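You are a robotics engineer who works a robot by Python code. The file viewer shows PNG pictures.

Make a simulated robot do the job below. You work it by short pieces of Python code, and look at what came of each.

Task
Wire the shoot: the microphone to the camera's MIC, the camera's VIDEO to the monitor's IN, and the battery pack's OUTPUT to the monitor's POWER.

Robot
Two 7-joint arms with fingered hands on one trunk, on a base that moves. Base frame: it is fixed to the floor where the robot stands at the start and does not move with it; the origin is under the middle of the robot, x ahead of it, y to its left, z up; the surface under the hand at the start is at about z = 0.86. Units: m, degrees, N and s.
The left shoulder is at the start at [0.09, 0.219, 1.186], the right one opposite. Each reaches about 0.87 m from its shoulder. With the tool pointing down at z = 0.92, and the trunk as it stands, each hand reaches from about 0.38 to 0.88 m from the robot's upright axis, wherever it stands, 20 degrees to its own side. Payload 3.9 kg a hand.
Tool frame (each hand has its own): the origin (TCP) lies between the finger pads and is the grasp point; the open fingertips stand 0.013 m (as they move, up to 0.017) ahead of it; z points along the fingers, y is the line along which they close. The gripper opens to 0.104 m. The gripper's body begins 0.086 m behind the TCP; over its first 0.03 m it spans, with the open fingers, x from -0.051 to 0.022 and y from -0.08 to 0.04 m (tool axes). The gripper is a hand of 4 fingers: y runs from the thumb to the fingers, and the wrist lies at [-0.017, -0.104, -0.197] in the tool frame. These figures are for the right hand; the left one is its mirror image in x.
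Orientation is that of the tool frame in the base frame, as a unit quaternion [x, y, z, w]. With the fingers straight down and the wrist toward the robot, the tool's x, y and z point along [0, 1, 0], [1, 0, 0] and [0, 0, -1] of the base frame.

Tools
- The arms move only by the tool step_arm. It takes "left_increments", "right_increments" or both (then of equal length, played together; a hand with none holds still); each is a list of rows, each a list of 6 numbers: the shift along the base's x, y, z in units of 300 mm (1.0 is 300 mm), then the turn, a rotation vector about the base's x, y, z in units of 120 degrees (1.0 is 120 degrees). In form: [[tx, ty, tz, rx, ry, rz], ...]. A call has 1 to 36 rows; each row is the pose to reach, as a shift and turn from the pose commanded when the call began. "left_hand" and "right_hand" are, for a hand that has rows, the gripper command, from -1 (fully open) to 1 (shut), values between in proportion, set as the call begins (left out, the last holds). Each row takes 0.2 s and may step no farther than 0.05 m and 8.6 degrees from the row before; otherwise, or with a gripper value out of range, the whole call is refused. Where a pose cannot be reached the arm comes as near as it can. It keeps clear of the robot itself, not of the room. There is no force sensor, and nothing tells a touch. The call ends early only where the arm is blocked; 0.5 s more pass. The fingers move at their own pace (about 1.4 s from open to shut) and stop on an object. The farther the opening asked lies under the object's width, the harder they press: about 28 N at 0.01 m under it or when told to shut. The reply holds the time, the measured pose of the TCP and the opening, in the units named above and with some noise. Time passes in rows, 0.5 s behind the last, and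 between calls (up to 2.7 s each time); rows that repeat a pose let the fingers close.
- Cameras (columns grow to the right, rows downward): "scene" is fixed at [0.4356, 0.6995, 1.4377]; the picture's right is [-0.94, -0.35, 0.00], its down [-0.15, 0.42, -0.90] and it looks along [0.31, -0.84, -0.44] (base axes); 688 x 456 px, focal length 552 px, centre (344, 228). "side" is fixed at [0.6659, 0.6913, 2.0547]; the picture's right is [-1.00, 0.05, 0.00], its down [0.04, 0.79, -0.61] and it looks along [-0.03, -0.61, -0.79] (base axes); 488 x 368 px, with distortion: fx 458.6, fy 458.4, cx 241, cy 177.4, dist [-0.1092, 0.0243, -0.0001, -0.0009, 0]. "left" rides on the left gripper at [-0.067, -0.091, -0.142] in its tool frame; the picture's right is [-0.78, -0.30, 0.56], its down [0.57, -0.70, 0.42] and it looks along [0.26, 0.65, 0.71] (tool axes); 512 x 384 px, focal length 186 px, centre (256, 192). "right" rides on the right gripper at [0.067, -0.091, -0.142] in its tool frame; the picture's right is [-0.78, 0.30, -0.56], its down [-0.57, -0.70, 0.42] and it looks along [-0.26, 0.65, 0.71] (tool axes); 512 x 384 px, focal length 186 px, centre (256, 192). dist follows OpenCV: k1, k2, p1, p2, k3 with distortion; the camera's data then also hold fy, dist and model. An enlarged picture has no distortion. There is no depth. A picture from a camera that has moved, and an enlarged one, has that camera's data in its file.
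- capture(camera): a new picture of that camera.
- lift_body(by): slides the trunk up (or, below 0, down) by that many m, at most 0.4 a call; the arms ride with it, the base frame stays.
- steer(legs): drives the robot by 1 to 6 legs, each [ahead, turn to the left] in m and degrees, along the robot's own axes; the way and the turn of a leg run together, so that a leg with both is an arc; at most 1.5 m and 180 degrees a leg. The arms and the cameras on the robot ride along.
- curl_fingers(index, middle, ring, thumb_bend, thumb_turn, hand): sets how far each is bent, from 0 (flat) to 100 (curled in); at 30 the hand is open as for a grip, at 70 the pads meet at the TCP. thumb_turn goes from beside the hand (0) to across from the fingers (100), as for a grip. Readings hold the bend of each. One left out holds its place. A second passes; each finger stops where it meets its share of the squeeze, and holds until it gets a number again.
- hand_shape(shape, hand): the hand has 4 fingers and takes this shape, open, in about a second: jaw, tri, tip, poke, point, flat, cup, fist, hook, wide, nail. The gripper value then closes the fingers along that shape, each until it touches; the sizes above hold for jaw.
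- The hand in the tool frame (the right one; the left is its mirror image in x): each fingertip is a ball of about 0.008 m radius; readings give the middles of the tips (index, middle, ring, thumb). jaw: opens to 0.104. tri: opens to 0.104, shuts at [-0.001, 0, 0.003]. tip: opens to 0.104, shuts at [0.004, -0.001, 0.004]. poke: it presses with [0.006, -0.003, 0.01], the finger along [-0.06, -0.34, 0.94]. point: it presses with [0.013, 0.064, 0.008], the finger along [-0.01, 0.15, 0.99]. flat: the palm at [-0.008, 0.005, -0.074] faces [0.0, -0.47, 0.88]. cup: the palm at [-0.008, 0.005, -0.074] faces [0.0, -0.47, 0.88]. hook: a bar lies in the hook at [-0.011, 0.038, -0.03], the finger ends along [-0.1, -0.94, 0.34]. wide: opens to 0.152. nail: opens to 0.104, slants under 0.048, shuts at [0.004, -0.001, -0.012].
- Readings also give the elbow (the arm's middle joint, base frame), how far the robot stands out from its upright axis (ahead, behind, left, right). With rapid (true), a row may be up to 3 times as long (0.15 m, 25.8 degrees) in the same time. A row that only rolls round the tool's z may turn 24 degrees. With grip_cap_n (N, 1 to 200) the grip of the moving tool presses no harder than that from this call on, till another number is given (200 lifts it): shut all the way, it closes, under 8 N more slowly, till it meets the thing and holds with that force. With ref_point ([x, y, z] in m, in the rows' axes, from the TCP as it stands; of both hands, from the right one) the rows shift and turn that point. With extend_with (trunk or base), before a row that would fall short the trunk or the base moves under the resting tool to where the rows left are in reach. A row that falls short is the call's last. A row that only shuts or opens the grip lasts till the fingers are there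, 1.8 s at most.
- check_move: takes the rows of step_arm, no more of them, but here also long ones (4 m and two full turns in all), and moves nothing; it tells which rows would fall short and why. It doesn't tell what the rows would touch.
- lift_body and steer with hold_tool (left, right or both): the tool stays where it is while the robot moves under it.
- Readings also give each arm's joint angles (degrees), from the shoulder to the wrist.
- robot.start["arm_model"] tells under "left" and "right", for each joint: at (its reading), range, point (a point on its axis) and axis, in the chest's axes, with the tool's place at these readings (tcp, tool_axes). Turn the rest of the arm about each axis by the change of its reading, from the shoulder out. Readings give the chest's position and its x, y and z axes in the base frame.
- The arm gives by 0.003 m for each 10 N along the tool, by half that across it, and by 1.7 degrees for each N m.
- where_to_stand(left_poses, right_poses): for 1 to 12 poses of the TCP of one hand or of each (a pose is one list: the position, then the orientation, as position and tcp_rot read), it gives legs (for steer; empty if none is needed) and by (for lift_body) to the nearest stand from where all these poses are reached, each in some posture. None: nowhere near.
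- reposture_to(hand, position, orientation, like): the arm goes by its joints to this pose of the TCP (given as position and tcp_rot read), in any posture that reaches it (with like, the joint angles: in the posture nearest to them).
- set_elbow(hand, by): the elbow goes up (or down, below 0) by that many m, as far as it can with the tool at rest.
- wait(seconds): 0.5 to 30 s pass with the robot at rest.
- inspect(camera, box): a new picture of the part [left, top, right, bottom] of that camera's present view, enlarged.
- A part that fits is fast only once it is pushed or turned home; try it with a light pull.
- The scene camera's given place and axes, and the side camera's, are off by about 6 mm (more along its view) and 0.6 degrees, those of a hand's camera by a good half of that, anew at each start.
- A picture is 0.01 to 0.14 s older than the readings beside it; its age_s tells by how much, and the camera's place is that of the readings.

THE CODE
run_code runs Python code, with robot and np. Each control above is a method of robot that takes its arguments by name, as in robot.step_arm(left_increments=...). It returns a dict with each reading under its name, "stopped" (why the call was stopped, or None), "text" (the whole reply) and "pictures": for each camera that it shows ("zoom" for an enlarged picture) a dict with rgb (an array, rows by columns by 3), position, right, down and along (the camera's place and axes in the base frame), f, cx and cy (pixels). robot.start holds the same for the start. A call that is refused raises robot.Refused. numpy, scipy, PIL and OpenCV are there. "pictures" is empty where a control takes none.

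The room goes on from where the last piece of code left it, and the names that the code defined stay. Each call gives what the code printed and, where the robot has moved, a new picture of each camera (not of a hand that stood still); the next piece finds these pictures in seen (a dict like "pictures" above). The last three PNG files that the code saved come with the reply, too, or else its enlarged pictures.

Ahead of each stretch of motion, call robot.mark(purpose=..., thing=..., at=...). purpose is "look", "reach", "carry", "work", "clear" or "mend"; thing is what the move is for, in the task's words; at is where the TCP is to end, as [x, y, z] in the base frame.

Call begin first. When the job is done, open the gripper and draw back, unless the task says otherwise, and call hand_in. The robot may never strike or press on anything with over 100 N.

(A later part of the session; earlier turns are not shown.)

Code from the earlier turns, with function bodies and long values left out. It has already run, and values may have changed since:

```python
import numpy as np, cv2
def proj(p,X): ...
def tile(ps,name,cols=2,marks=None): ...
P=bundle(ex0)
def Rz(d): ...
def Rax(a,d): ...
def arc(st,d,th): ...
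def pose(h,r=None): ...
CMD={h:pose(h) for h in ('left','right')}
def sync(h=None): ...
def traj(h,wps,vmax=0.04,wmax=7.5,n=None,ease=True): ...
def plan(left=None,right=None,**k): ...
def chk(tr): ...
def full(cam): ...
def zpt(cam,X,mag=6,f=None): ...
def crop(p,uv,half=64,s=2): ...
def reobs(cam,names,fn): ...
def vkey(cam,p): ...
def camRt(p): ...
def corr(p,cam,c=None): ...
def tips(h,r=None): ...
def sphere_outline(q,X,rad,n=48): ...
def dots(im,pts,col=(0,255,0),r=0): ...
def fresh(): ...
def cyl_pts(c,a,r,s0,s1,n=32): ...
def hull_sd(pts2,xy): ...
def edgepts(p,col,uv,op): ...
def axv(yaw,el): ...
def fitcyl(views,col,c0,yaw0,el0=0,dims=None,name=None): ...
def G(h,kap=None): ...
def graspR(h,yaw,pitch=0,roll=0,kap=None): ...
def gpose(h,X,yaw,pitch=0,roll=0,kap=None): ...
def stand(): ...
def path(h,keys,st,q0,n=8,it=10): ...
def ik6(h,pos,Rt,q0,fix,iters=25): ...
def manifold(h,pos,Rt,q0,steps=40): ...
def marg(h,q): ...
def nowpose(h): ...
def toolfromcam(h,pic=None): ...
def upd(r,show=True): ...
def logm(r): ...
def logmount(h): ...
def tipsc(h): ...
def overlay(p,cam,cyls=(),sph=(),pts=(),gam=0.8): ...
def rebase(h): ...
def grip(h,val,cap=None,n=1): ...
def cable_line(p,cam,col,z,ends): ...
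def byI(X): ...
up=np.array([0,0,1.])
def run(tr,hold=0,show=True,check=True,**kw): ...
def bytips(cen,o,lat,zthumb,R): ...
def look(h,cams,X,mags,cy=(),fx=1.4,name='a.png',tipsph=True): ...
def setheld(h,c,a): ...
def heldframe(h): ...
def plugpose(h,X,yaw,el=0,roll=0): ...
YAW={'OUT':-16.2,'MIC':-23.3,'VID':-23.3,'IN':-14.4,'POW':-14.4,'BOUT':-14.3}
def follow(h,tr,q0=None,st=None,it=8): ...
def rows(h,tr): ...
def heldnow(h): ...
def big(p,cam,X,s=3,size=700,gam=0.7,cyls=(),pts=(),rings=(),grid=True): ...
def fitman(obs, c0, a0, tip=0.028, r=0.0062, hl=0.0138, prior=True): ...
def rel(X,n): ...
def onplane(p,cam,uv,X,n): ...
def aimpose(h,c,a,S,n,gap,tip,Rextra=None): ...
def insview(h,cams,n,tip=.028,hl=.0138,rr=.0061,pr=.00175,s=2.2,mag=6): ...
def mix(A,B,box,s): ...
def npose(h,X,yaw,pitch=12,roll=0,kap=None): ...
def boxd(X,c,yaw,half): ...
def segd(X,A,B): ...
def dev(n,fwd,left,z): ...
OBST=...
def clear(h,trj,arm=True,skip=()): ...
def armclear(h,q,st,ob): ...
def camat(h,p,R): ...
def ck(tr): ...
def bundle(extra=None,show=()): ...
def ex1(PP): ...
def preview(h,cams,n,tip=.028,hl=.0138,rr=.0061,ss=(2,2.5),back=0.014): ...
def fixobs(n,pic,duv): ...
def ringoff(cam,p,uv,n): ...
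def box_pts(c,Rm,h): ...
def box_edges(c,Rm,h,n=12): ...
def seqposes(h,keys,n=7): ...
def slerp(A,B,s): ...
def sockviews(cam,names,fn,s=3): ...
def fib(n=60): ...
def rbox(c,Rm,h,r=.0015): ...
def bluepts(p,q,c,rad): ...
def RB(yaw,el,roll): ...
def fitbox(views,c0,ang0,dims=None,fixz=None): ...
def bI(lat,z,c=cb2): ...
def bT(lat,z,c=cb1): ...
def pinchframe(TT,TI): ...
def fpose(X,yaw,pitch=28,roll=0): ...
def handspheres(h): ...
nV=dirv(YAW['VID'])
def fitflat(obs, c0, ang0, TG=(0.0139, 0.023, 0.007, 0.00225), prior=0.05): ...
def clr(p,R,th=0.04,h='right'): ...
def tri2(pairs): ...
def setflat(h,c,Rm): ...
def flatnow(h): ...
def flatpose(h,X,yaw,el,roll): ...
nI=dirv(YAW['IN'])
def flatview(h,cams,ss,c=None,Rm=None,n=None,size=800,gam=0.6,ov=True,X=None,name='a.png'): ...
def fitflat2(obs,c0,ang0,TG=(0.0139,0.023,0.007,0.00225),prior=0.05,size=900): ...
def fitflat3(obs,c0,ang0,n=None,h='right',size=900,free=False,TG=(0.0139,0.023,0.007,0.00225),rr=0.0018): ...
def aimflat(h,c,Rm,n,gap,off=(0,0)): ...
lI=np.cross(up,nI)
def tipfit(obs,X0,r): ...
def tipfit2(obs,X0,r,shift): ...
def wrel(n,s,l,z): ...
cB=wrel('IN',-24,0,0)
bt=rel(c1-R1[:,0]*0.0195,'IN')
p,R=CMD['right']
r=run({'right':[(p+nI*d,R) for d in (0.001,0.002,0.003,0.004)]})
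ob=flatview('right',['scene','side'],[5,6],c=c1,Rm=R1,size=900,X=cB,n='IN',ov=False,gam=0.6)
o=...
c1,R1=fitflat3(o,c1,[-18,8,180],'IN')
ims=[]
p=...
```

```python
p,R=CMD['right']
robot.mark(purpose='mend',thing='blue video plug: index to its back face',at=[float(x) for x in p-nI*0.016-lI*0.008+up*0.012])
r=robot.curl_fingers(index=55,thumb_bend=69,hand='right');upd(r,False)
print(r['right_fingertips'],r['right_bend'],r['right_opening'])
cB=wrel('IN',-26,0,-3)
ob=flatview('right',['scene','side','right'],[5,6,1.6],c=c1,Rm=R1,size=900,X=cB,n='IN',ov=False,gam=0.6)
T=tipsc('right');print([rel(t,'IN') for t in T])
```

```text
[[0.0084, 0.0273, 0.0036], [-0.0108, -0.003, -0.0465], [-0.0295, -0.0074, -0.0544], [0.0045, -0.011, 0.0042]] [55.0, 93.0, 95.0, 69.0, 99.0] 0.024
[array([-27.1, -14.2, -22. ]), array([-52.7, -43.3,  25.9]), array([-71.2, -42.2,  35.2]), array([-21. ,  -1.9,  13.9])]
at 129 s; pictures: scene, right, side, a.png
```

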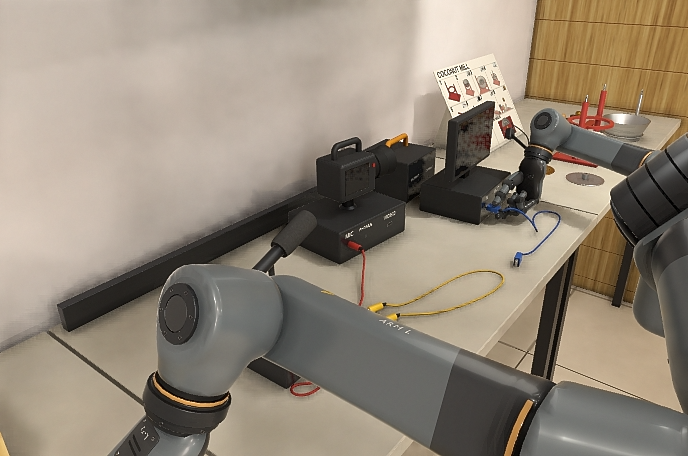

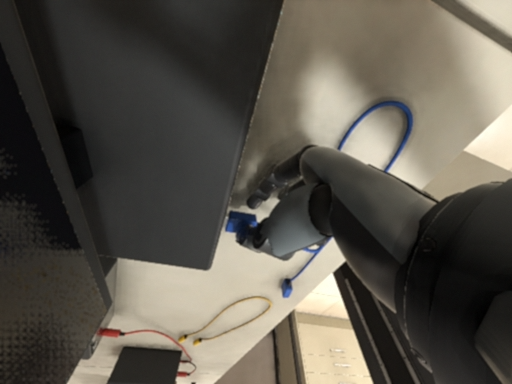

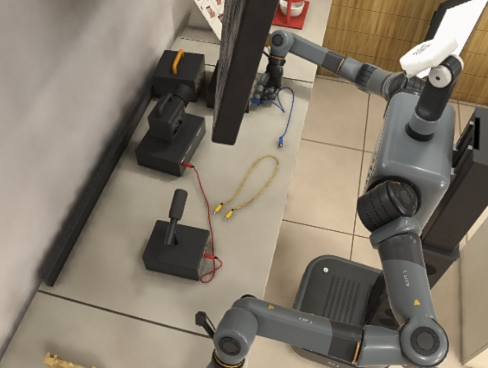

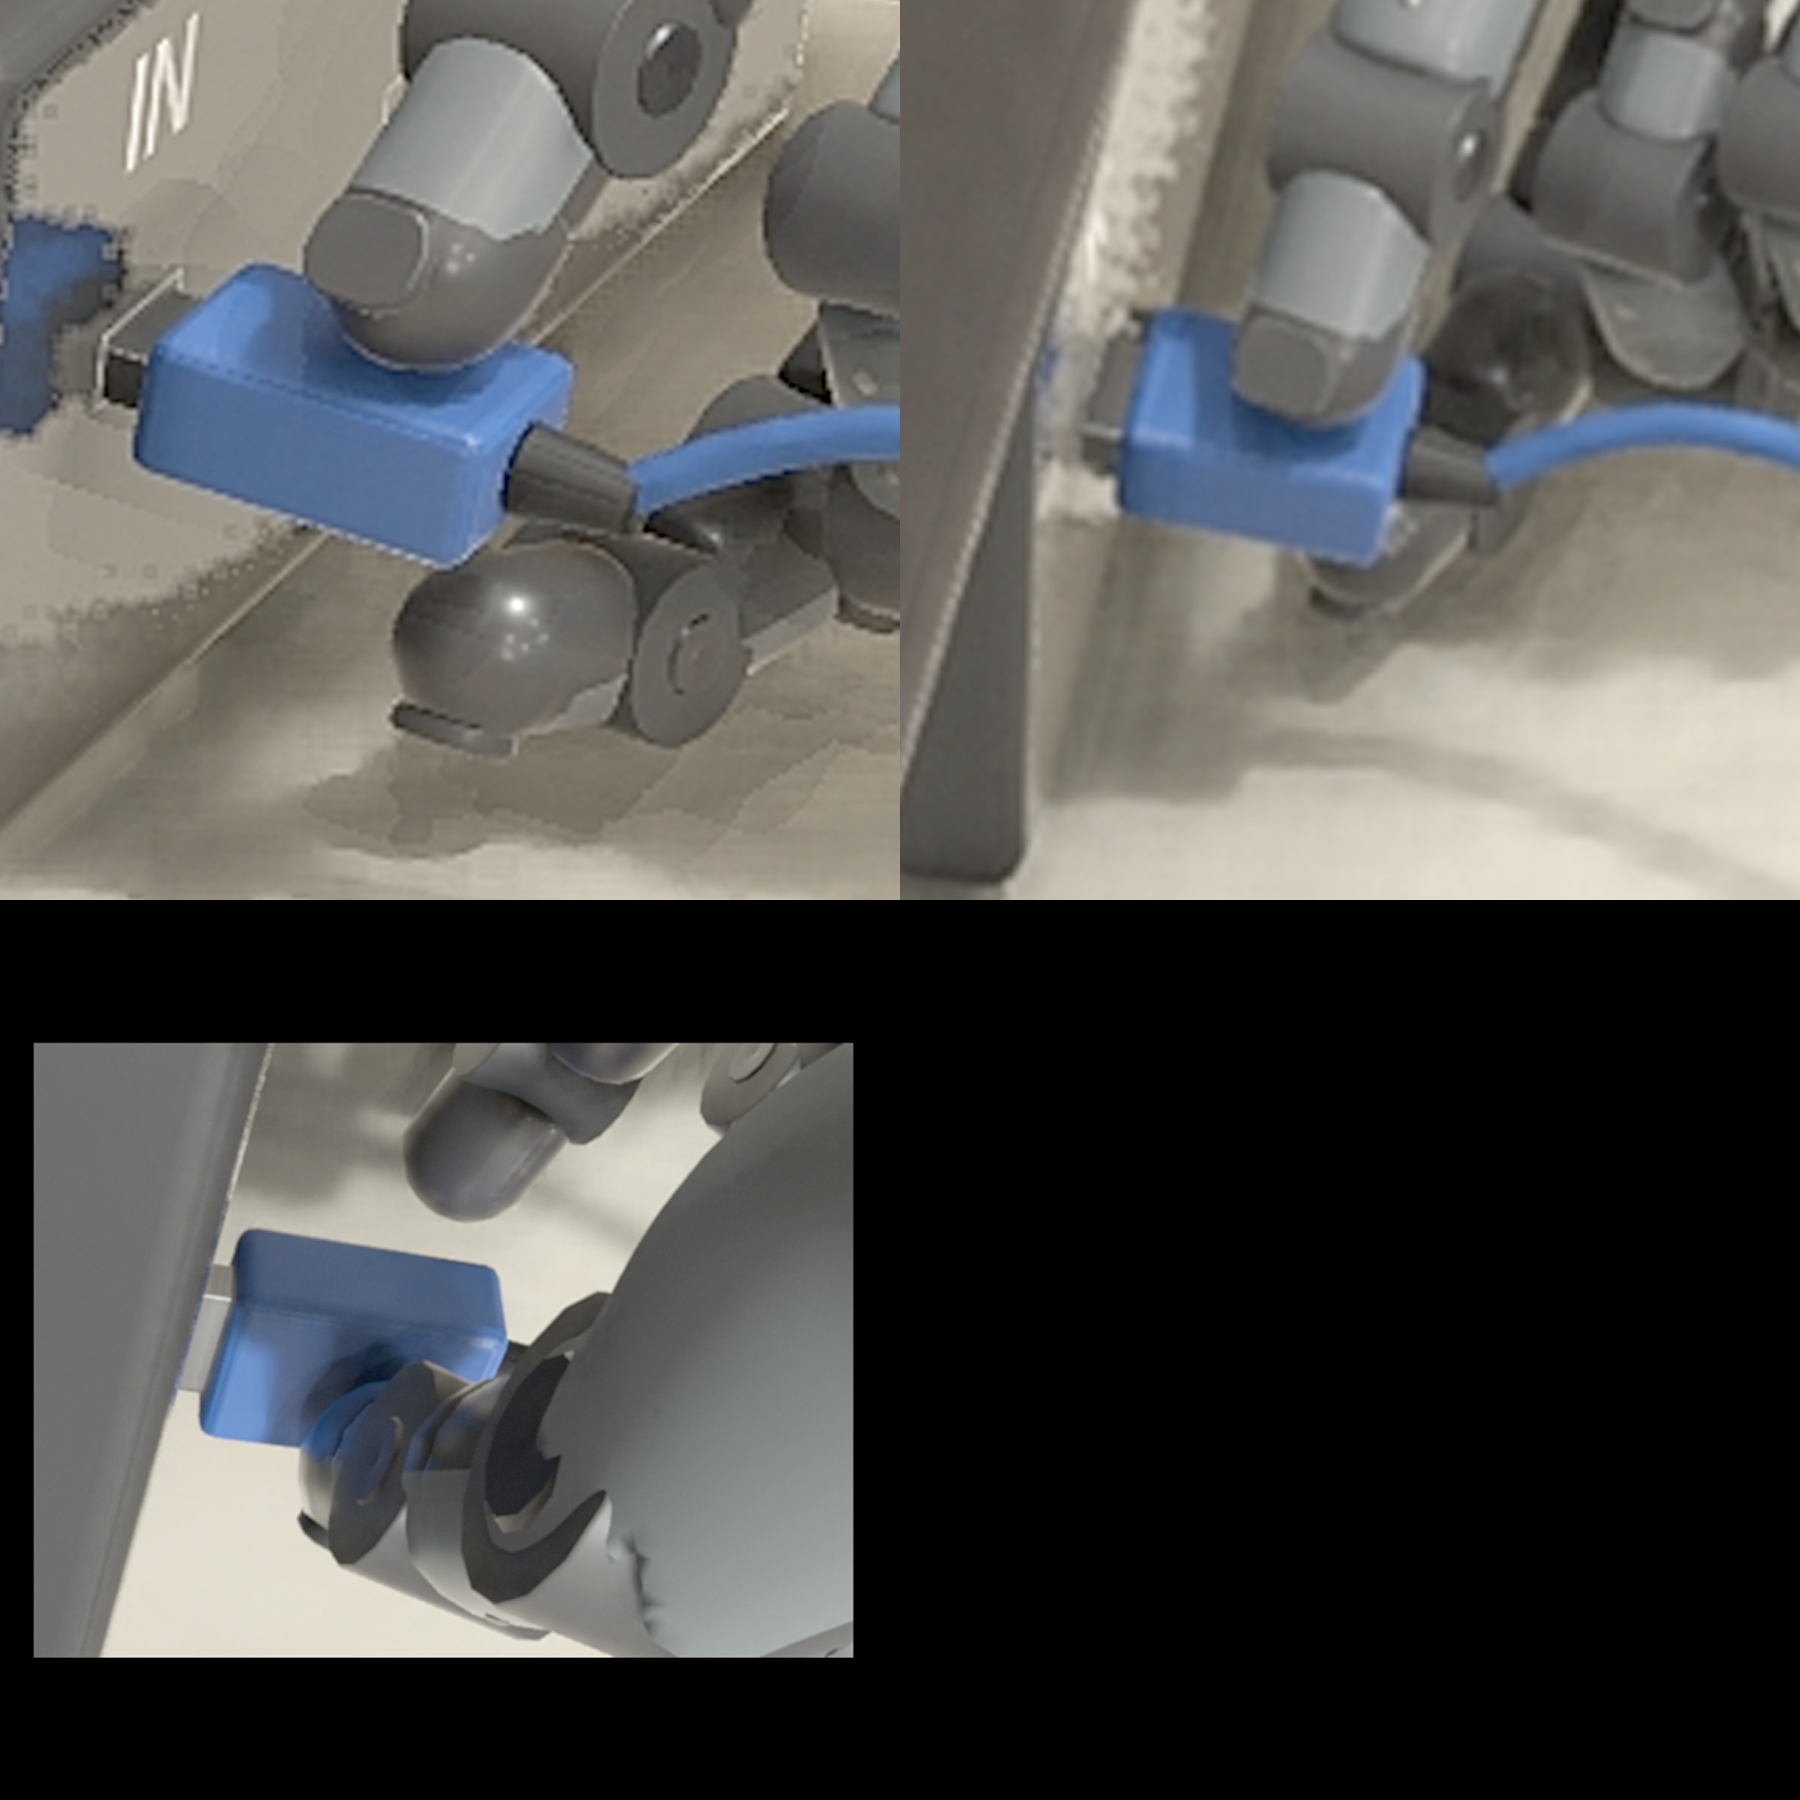

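```python
p,R=CMD['right'];pm=toolfromcam('right')[0]+lI*0.0025-up*0.0012
ti=wrel('IN',-27.5,-11.7,-23.2)
def about(p,R,pm,t0,t1,Rd): return p+(t1-t0)+(Rd-np.eye(3))@(pm-t0),Rd@R
w1=about(p,R,pm,ti,wrel('IN',-40,-12.5,-19),Rz(-5));w2=about(p,R,pm,ti,wrel('IN',-42,-12,-8),Rz(-10));w3=about(p,R,pm,ti,wrel('IN',-40.5,-10.8,-3),Rz(-12))
r=run(plan(right=[w1,w2,w3],vmax=0.008,wmax=4))
cB=wrel('IN',-30,-3,-3)
ob=flatview('right',['scene','side','right'],[5,6,1.6],c=c1,Rm=R1,size=900,X=cB,n='IN',ov=False,gam=0.6)
T=tipsc('right');print([rel(t,'IN') for t in T])
```

```text
NOTE ["right joints allow a turn about the tool's z of: [70.0, -90.0]"]
t 130.9 right [ 0.5102 -0.5398  0.9245] err mm [-1.5 -1.1  0.3] deg [-0.3  0.4  0.2] open 0.0241 q [12.3, 51.1, 7.0, 75.2, -98.6, 95.7, -71.0] chest z 1.2001
[array([-38.6, -14.8,  -2.5]), array([-69.6, -37.6,  45.6]), array([-87.5, -32.6,  54.9]), array([-30. ,  -3.8,  33.4])]
at 131 s; pictures: scene, right, side, a.png
```

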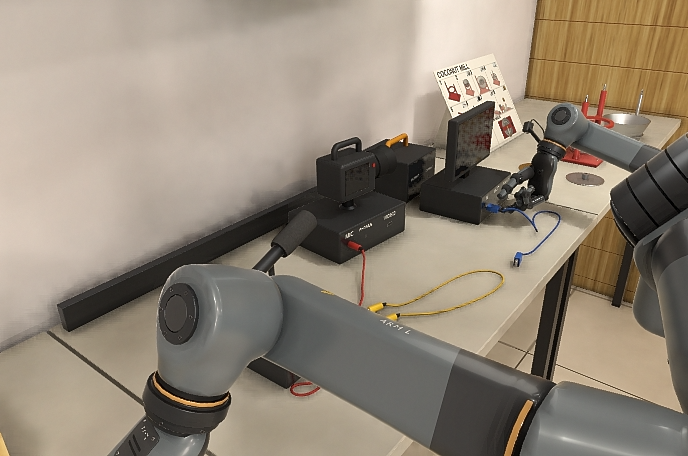

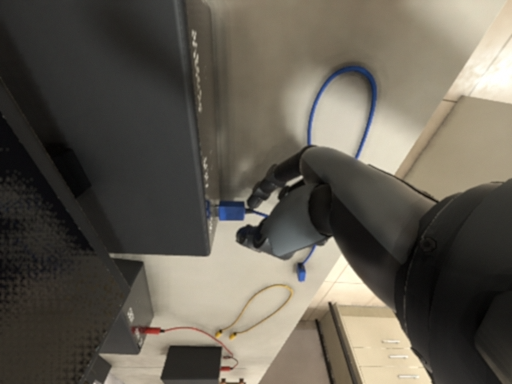

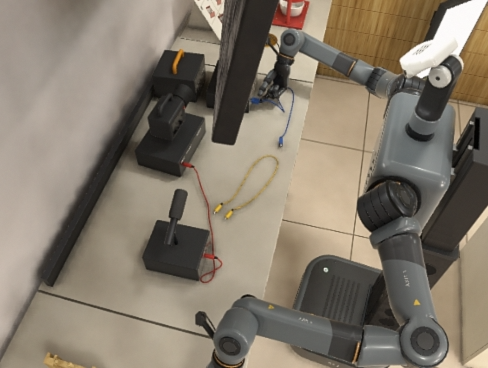

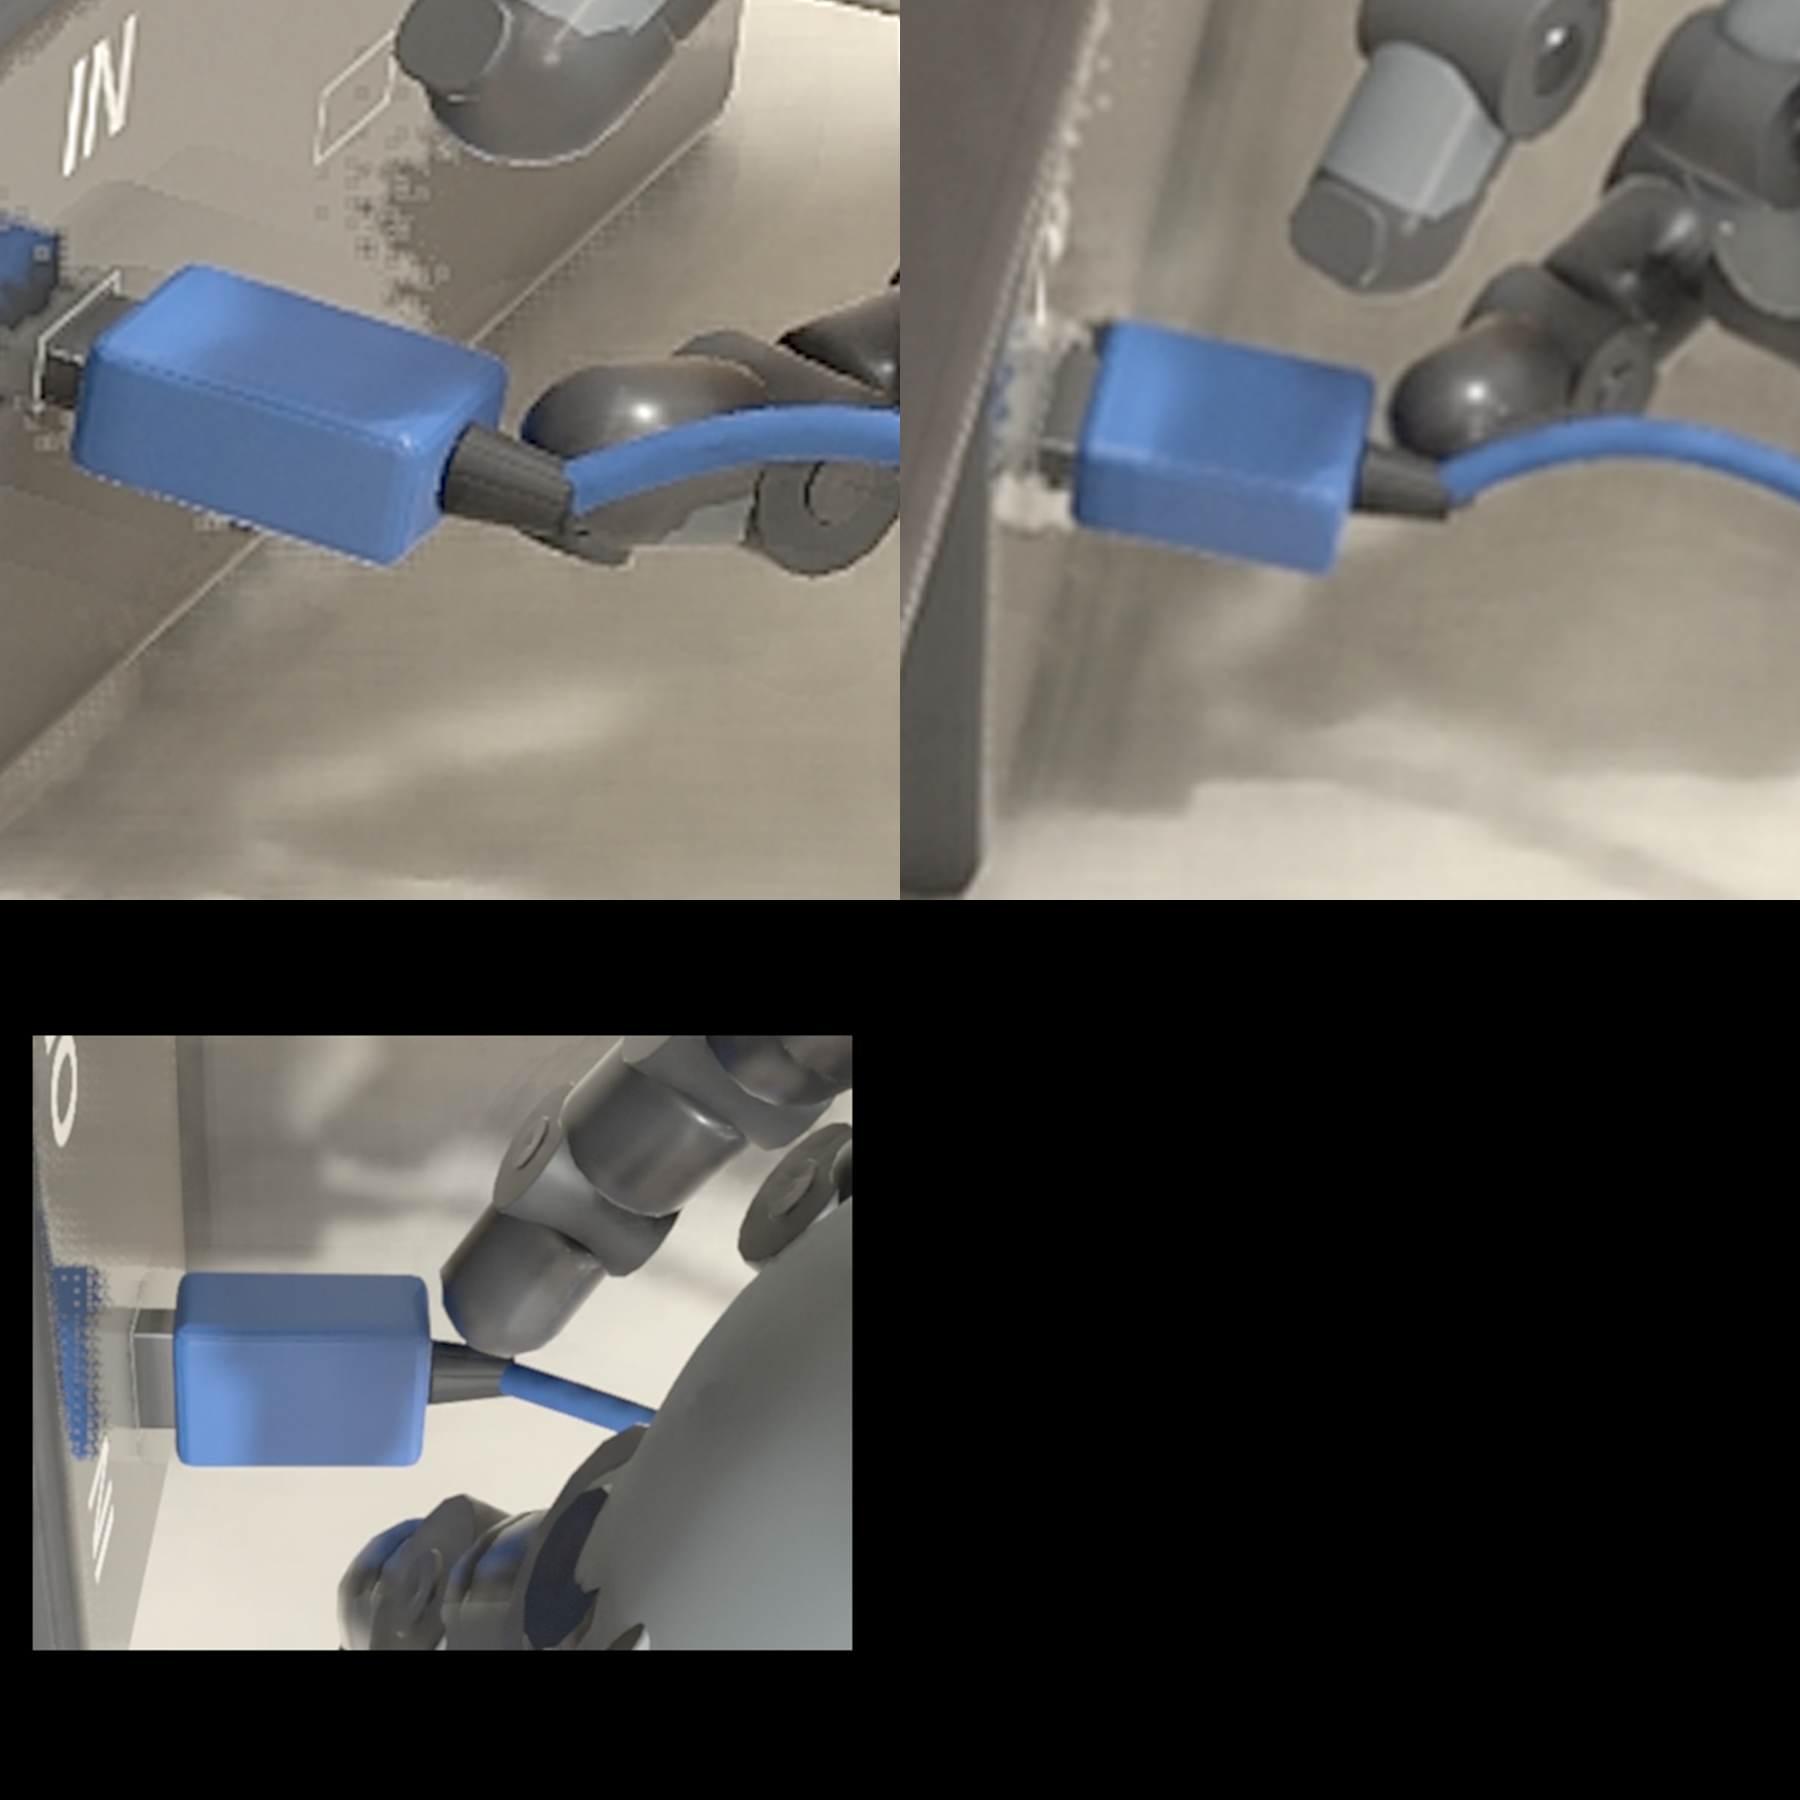

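```python
o=[ob[0]+({'edge':[(83,385),(74,445),(105,484),(240,524),(365,564),(415,540),(225,269),(350,308),(480,350),(507,385),(110,325),(160,282)]},),
   ob[1]+({'edge':[(1077,465),(1076,505),(1110,533),(1210,554),(1310,574),(1342,540),(1150,326),(1260,347),(1350,367),(1374,400),(1098,370)]},),
   ob[2]+({'edge':[(205,1274),(300,1274),(400,1275),(428,1310),(424,1430),(400,1466),(300,1466),(205,1466),(176,1430),(177,1300)]},)]
c1,R1=fitflat3(o,c1,[-14,6,177],'IN');print(rel(c1,'IN'),'rear',rel(c1-R1[:,0]*0.0138,'IN'))
```

```text
[ 0.5348 -0.5388  0.8977] [-14.6   4.3 178.5] camshift [-3.8  2.6 -0.9] dims [ 0.   -0.01 -0.  ] 
res [-0.33 -0.51  0.21 -0.01  0.   -0.05  0.17  0.16  0.03  0.39  0.32  0.14
  0.16 -0.27 -0.15 -0.04 -0.02 -0.27 -0.27 -0.19 -0.41 -0.16  0.42 -0.09
 -0.01 -0.04  0.07  0.13  0.01 -0.05 -0.12  0.21  0.02 -0.    0.    0.01
 -0.38  0.26 -0.09  0.02 -0.09 -0.02]
sd [0.08 0.32 0.21 0.45 0.48 0.77]
tip rel [5.2 0.7 0.2]
[-17.7   0.8  -1.5] rear [-31.5   0.8  -2.6]
at 131 s; pictures: none, as the robot has not moved
```

```python
sh=np.array([-3.8,2.6,-0.9])*1e-3;T=tipsc('right')
Ti=tipfit2([ob[0]+([(522,440),(535,405),(565,378)],),ob[1]+([(1388,412),(1398,380),(1402,440)],),ob[2]+([(442,1290),(452,1325),(510,1353),(550,1340)],)],T[0],.0068,sh);print('index',rel(Ti,'IN'),rel(T[0],'IN'))
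```

```text
shift [-0.3  4.2 -0.7] [ 0.   -0.16 -0.39  0.46  0.27 -0.34  0.22  0.07 -0.14  0.42 -0.03  0.34
 -0.05]
index [-40.  -10.8  -3.2] [-38.6 -14.8  -2.5]
at 131 s; pictures: none, as the robot has not moved
```

```python
p,R=CMD['right'];pI3=p.copy()
robot.mark(purpose='work',thing='press the blue video plug home in IN',at=[float(x) for x in p+nI*0.012])
r=run({'right':[(p+nI*d*1e-3+lI*l*1e-3+up*z*1e-3,R) for d,l,z in ((1.5,0.7,1.0),(3,0.9,1.8),(4.5,1.1,2.5),(6,1.3,2.8),(7.5,1.4,2.8),(9,1.5,2.8))]});print(r['right_fingertips'])
ob=flatview('right',['scene','side','right'],[5,6,1.6],c=c1,Rm=R1,size=900,X=wrel('IN',-24,-2,0),n='IN',ov=False,gam=0.6)
```

```text
NOTE ["right joints allow a turn about the tool's z of: [60.0, -90.0]"]
t 132.6 right [ 0.5134 -0.5405  0.9246] err mm [-7.4 -1.  -2.4] deg [0.2 1.5 0.2] open 0.0241 q [14.0, 51.2, 5.9, 73.7, -98.8, 96.4, -70.4] chest z 1.1997
[[0.0094, 0.0268, 0.0053], [-0.0108, -0.003, -0.0465], [-0.0295, -0.0074, -0.0544], [0.0045, -0.011, 0.0042]]
at 133 s; pictures: scene, side, a.png
```

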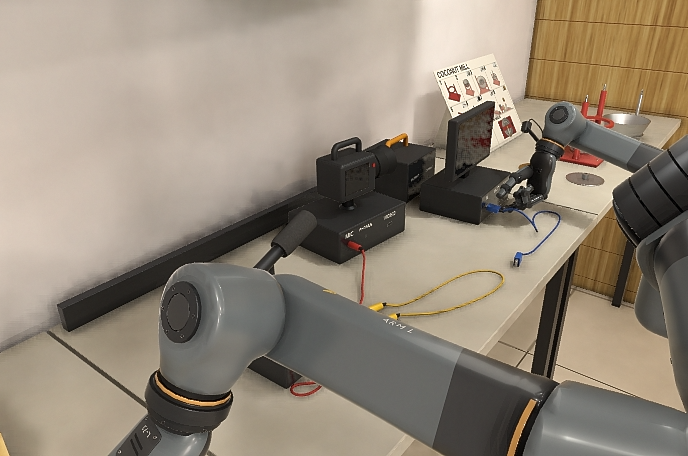

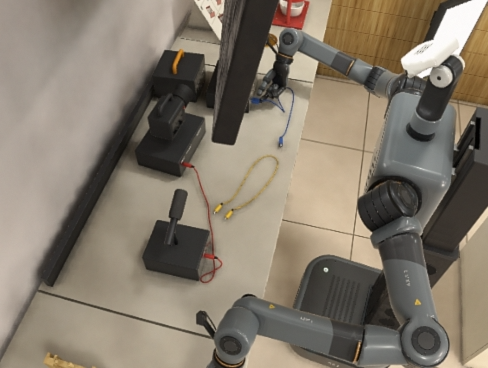

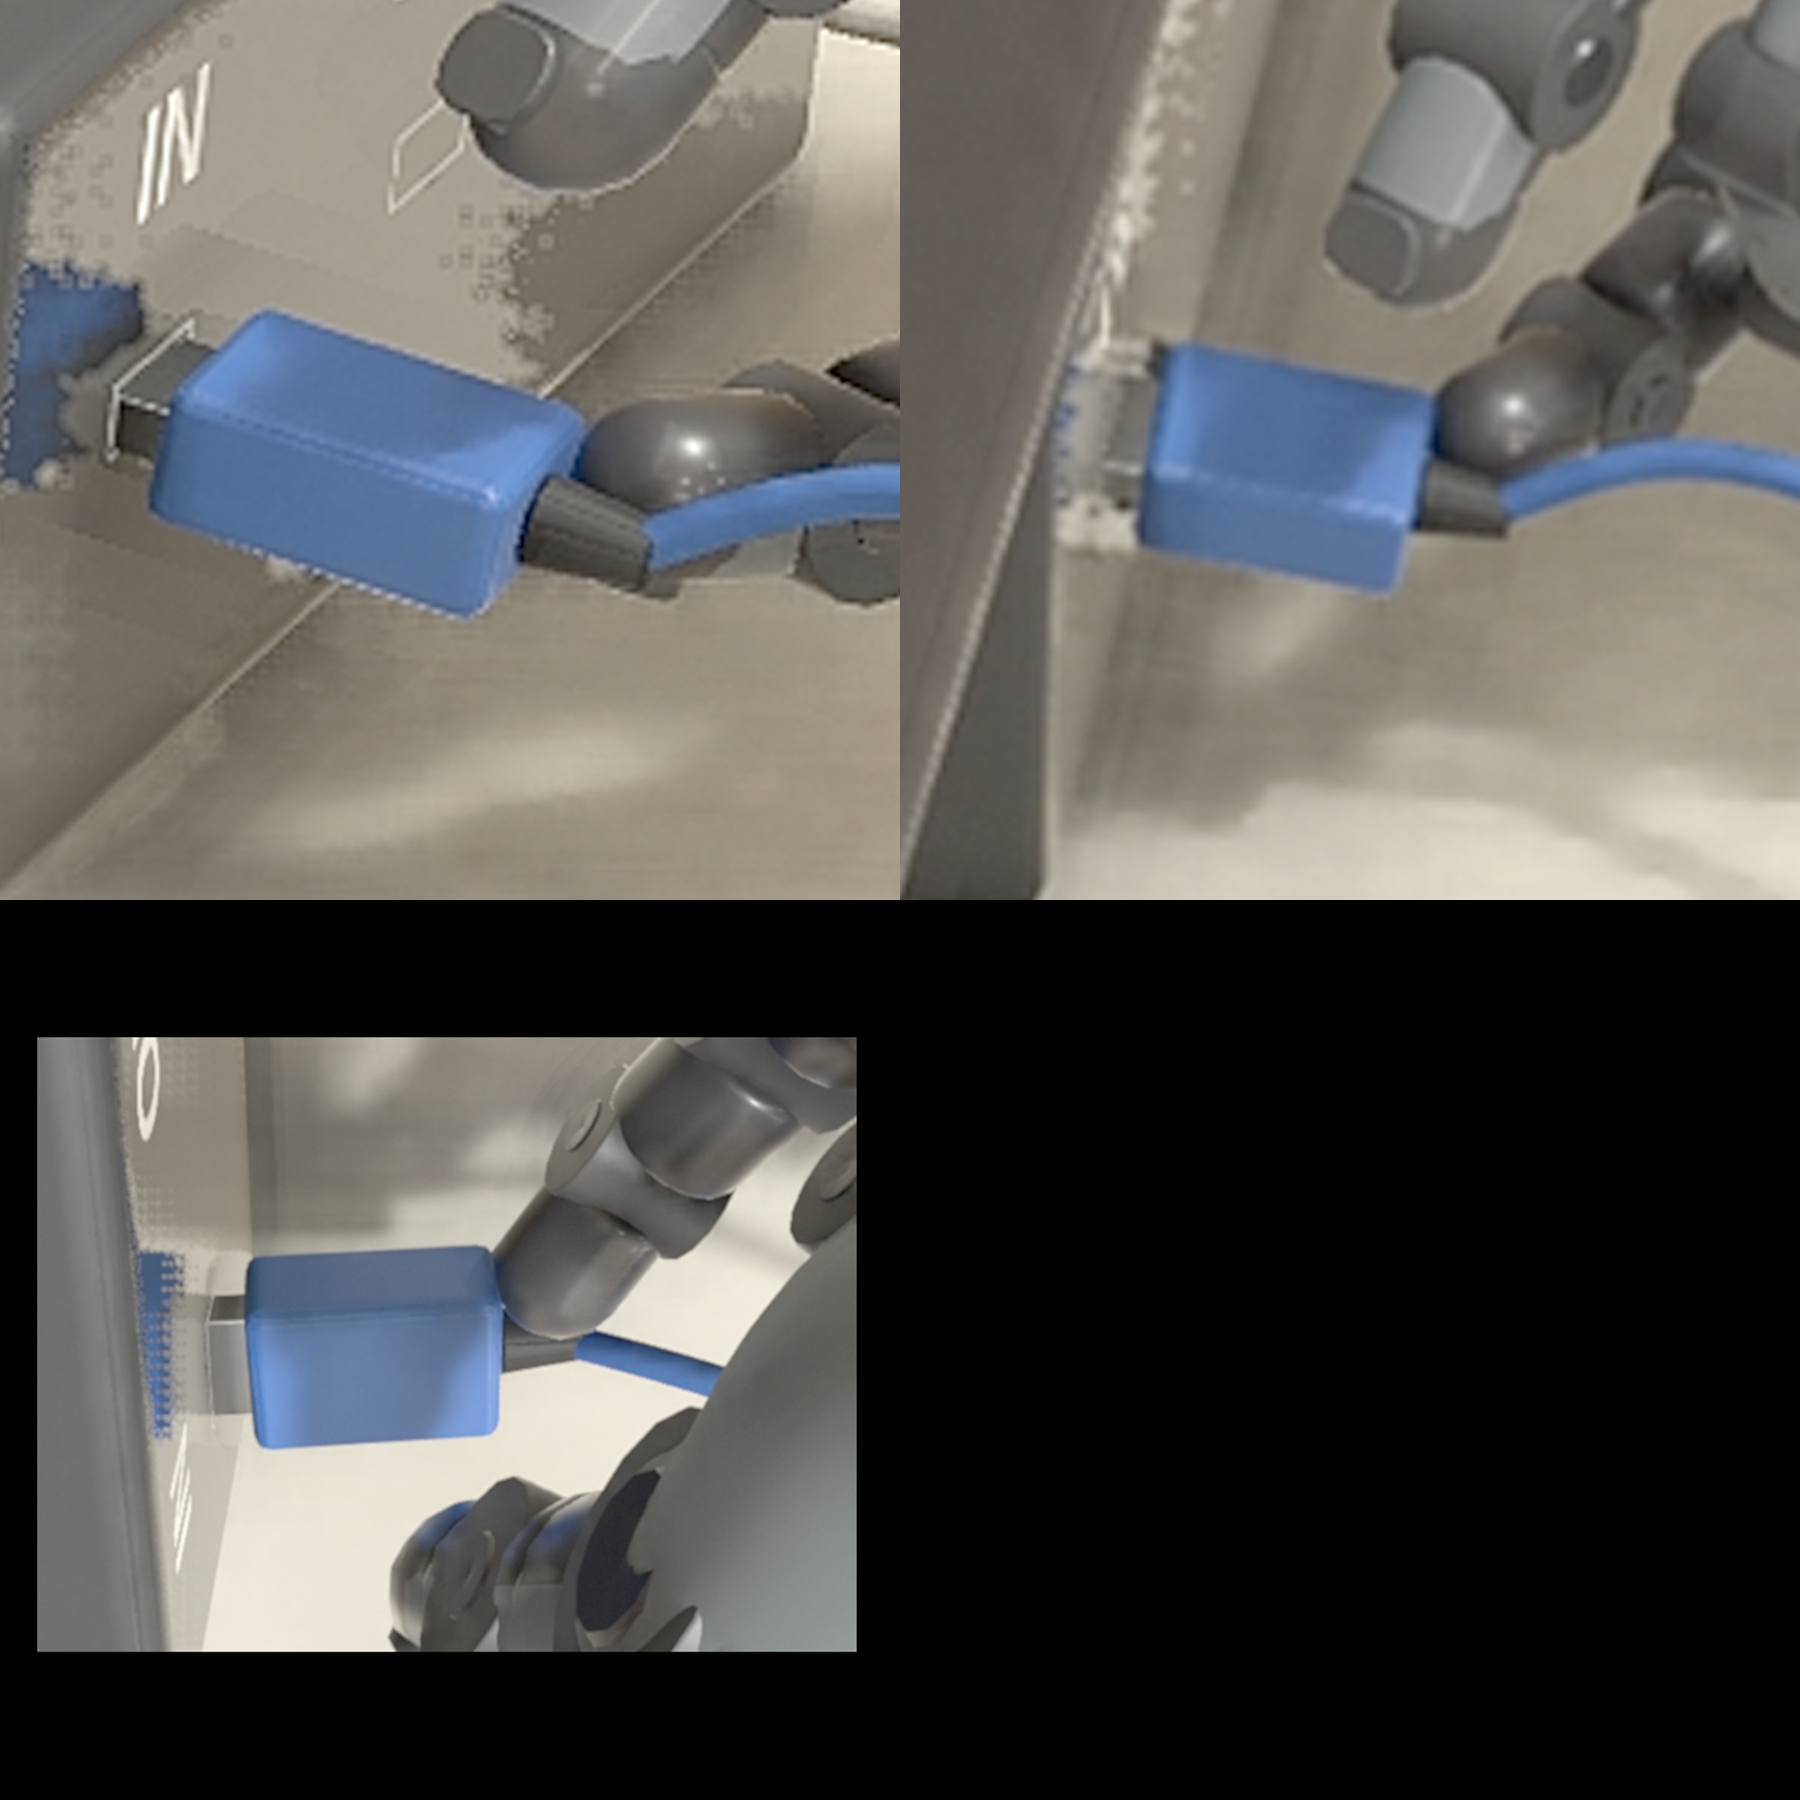

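```python
o=[ob[0]+({'edge':[(160,435),(151,490),(185,530),(320,574),(445,615),(495,590),(300,317),(430,360),(555,403),(582,440),(188,376),(235,330)]},),
   ob[1]+({'edge':[(1143,490),(1143,528),(1175,555),(1275,575),(1375,594),(1408,555),(1215,348),(1320,370),(1410,390),(1437,420),(1163,390)]},),
   ob[2]+({'edge':[(275,1257),(370,1251),(465,1246),(500,1280),(499,1400),(475,1436),(380,1442),(285,1448),(252,1410),(247,1290)]},)]
c1,R1=fitflat3(o,c1,[-14,6,177],'IN');print(rel(c1,'IN'),'rear',rel(c1-R1[:,0]*0.0138,'IN'))
```

```text
[ 0.5344 -0.539   0.8975] [-12.9   6.2 178.8] camshift [-2.1  1.9 -0.4] dims [ 0.01 -0.01 -0.01] 
res [-0.04 -0.31  0.14  0.05 -0.02 -0.08  0.07  0.04 -0.1   0.26  0.25  0.19
  0.26 -0.42 -0.06 -0.08 -0.19 -0.01 -0.04 -0.13 -0.32  0.14  0.42 -0.22
 -0.06 -0.    0.24  0.03 -0.1  -0.1  -0.09  0.26  0.03 -0.01 -0.   -0.
 -0.21  0.19 -0.04  0.12 -0.09 -0.06]
sd [0.08 0.32 0.21 0.45 0.49 0.78]
tip rel [4.8 1.1 0.8]
[-18.    0.5  -1.7] rear [-31.7   0.1  -3.1]
at 133 s; pictures: none, as the robot has not moved
```

```python
p,R=CMD['right']
r=run({'right':[(p+nI*d*1e-3+lI*l*1e-3+up*z*1e-3,R) for d,l,z in ((0,0.3,1.3),(0.5,0.6,2.6),(1.2,0.8,3.6),(2.1,1,4.0),(3,1,4.2))]});print(r['right_fingertips'])
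ob=flatview('right',['scene','side','right'],[5,6,1.6],c=c1,Rm=R1,size=900,X=wrel('IN',-24,-2,0),n='IN',ov=False,gam=0.6)
```

```text
NOTE ["right joints allow a turn about the tool's z of: [60.0, -90.0]"]
t 134.1 right [ 0.518  -0.5405  0.9288] err mm [-5.9 -1.2 -2.4] deg [0.2 1.5 0.1] open 0.0223 q [14.7, 51.4, 5.7, 73.7, -98.7, 96.6, -69.8] chest z 1.1997
[[0.0095, 0.0258, 0.0048], [-0.0108, -0.003, -0.0465], [-0.0295, -0.0074, -0.0544], [0.0045, -0.011, 0.0042]]
at 134 s; pictures: scene, right, side, a.png
```

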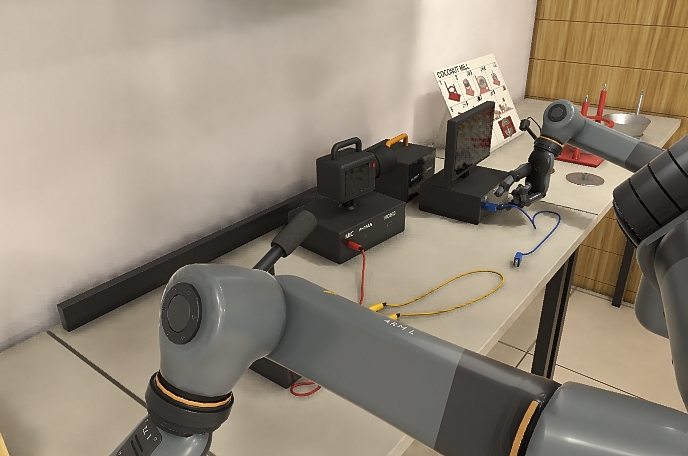

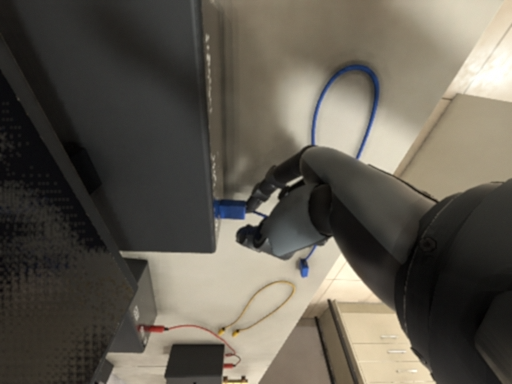

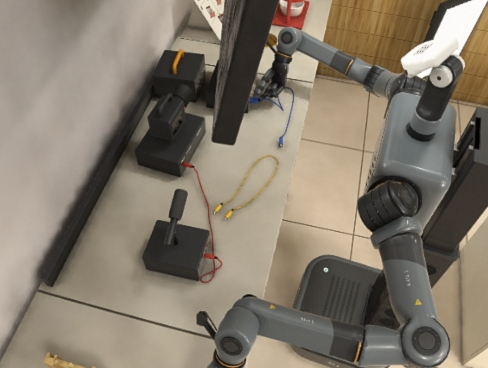

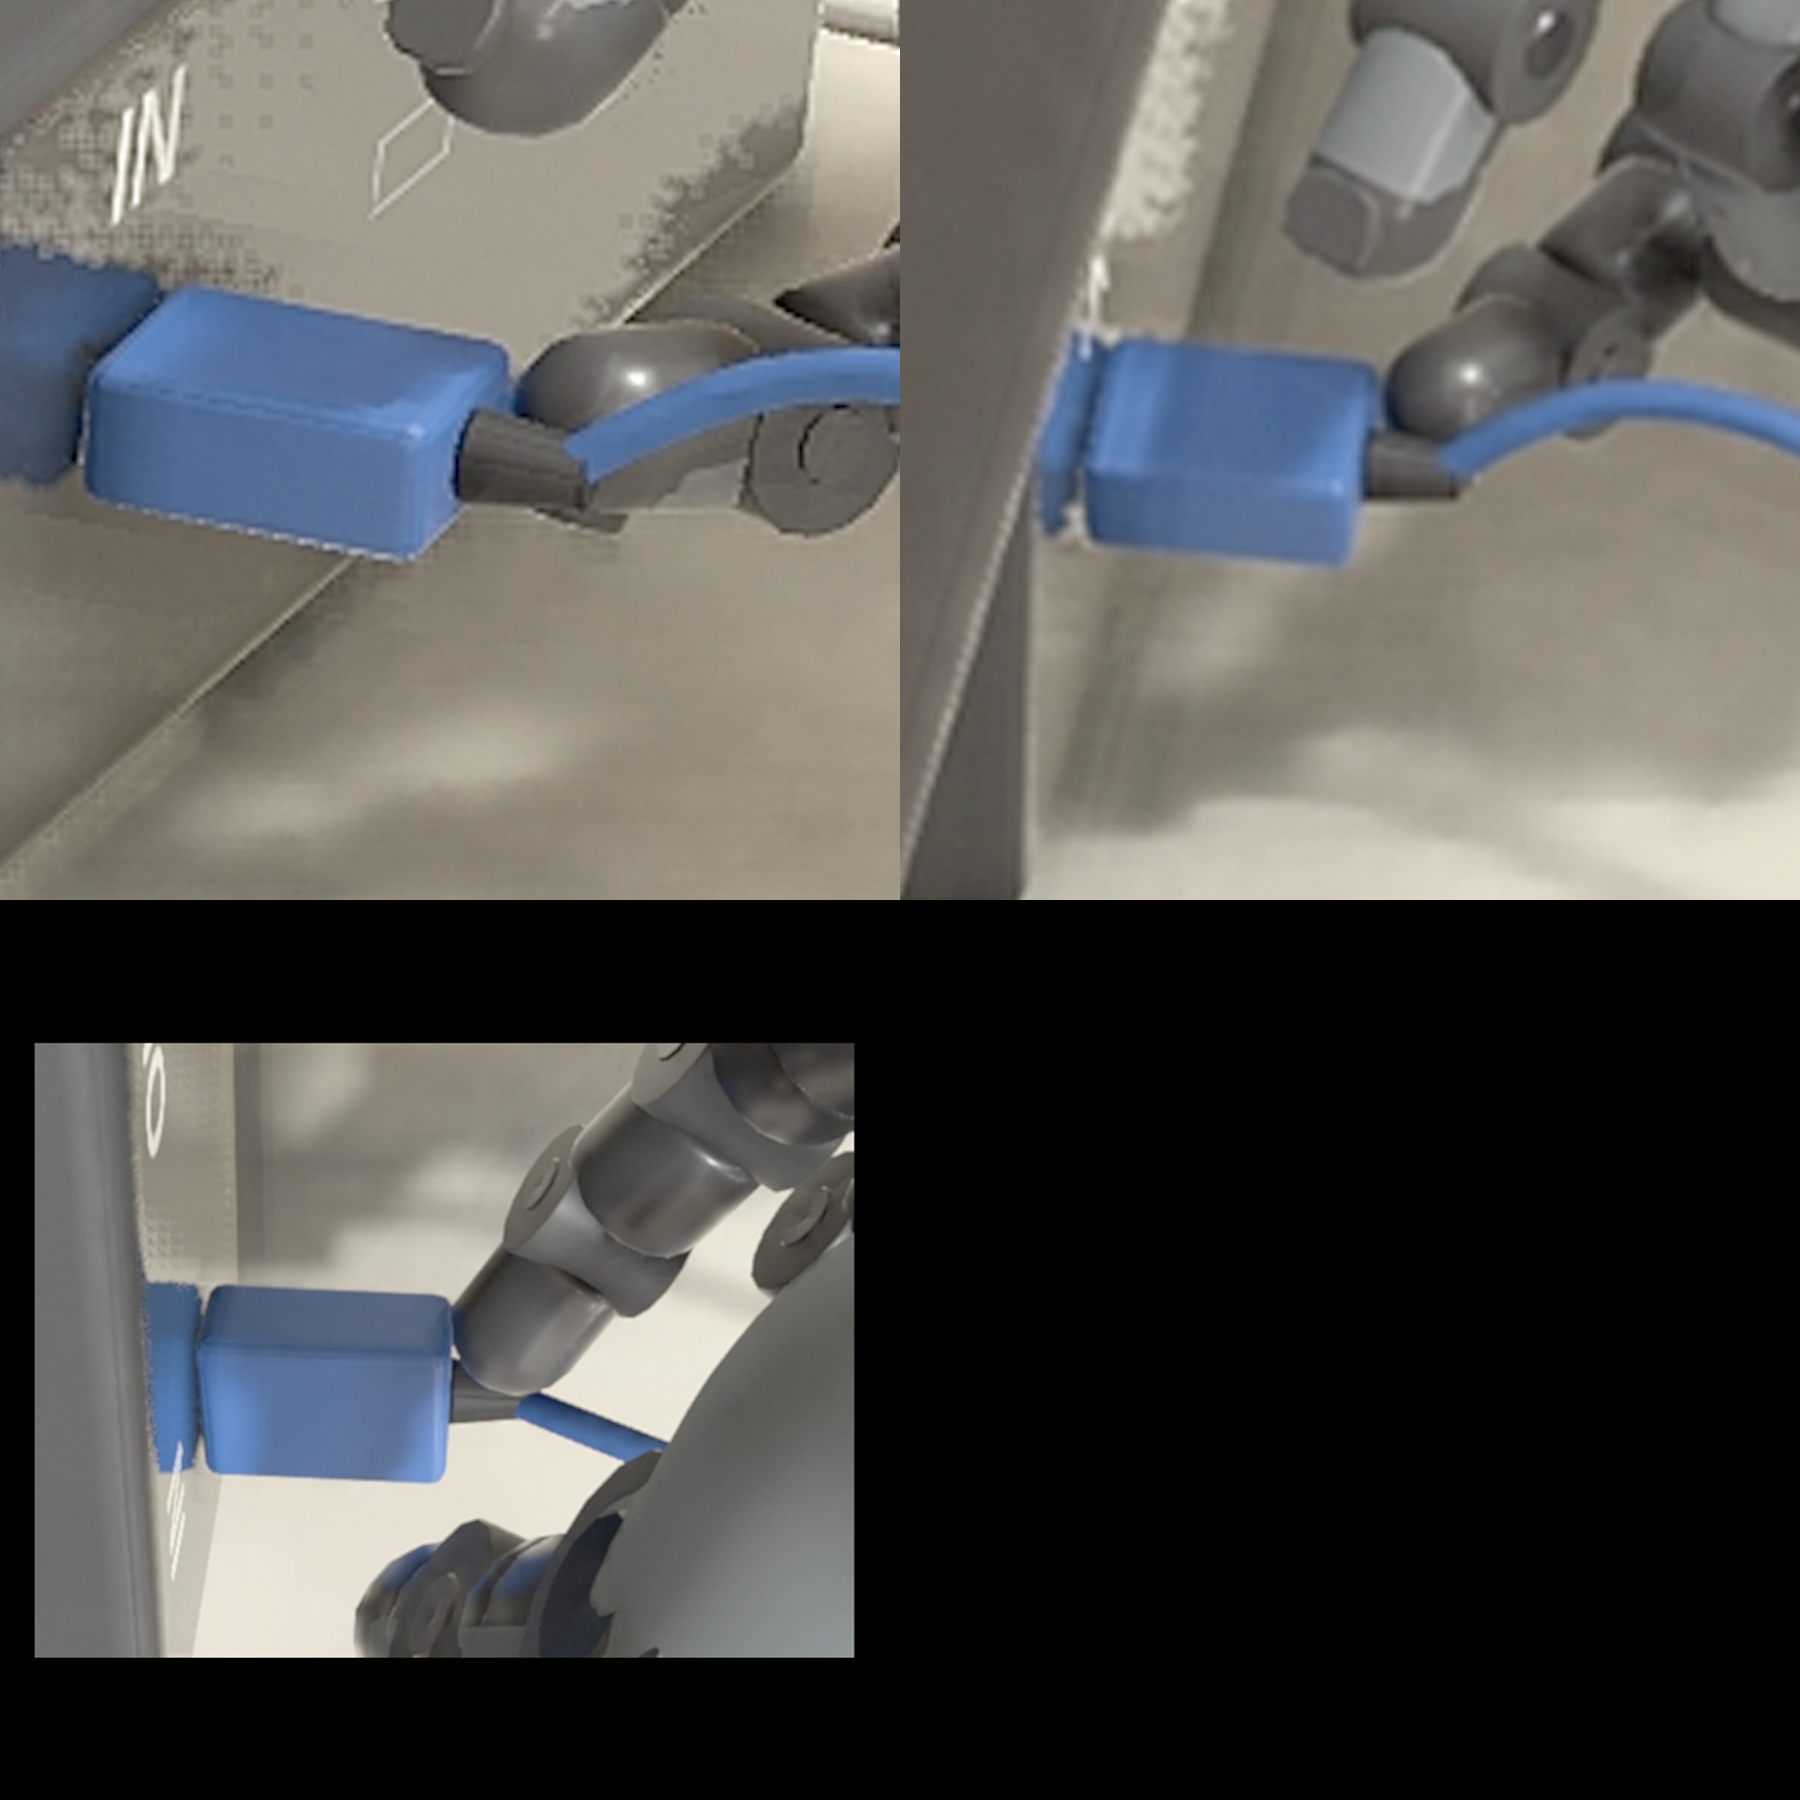

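```python
OBST['screen']=lambda X:boxd(X,dev('IN',.080,-.060,1.031),-14.4,np.array([.012,.110,.070]))
lV=np.cross(up,nV)
for pit in (32,36,40):
    for sk in (0,6,10):
        out=[]
        for rl in (90,94,98):
            X=P['VID']-nV*(0.023-0.004+0.005)
            p,R=fpose(X,YAW['VID'],pit,rl);Rd=Rax(lV,-sk);p=X+Rd@(p-X);R=Rd@R
            c_=clr(p,R,0.06);out.append((rl,c_['screen'][:2],c_['table'][0]))
        print(pit,sk,out)
full('scene');full('side');p,R=toolfromcam('right');C,rad=handspheres('right');Xs=p+lI*0.003+C@R.T
ims=[]
for cam,s in (('scene',3),('side',4)):
    X=Xs[14];pz=zpt(cam,X,6);im,f=big(pz,cam,X,s*0.6,900,gam=0.6);q=corr(pz,cam);uv=proj(q,X)
    for j in (2,3,12,13,14,15): dots(im,(sphere_outline(q,Xs[j],rad[j])-uv)*s*0.6+450,(0,255,255))
    ims.append(im)
tile(ims,'a.png')
```

```text
32 0 [(90, [(0.018, 0), (0.022, 20)], (0.014, 3)), (94, [(0.008, 0), (0.014, 1)], (0.013, 3)), (98, [(0.0, 0), (0.003, 1)], (0.011, 2))]
32 6 [(90, [(0.016, 0), (0.028, 1)], (0.013, 3)), (94, [(0.006, 0), (0.017, 1)], (0.011, 2)), (98, [(-0.004, 0), (0.006, 1)], (0.009, 2))]
32 10 [(90, [(0.017, 0), (0.032, 1)], (0.012, 3)), (94, [(0.007, 0), (0.021, 1)], (0.01, 2)), (98, [(-0.002, 0), (0.011, 1)], (0.008, 2))]
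36 0 [(90, [(0.015, 0), (0.028, 1)], (0.014, 3)), (94, [(0.005, 0), (0.016, 1)], (0.013, 3)), (98, [(-0.004, 0), (0.006, 1)], (0.011, 2))]
36 6 [(90, [(0.016, 0), (0.032, 1)], (0.013, 3)), (94, [(0.006, 0), (0.021, 1)], (0.011, 2)), (98, [(-0.003, 0), (0.012, 1)], (0.009, 2))]
36 10 [(90, [(0.018, 0), (0.037, 1)], (0.012, 3)), (94, [(0.008, 0), (0.027, 1)], (0.01, 2)), (98, [(-0.002, 0), (0.019, 1)], (0.008, 2))]
40 0 [(90, [(0.015, 0), (0.031, 1)], (0.014, 3)), (94, [(0.005, 0), (0.02, 1)], (0.013, 3)), (98, [(-0.004, 0), (0.01, 1)], (0.011, 2))]
40 6 [(90, [(0.018, 0), (0.038, 1)], (0.013, 3)), (94, [(0.008, 0), (0.028, 1)], (0.011, 2)), (98, [(-0.002, 0), (0.019, 1)], (0.009, 2))]
40 10 [(90, [(0.019, 0), (0.044, 1)], (0.012, 2)), (94, [(0.009, 0), (0.035, 1)], (0.01, 2)), (98, [(-0.0, 0), (0.028, 1)], (0.008, 2))]
at 134 s; pictures: a.png
```

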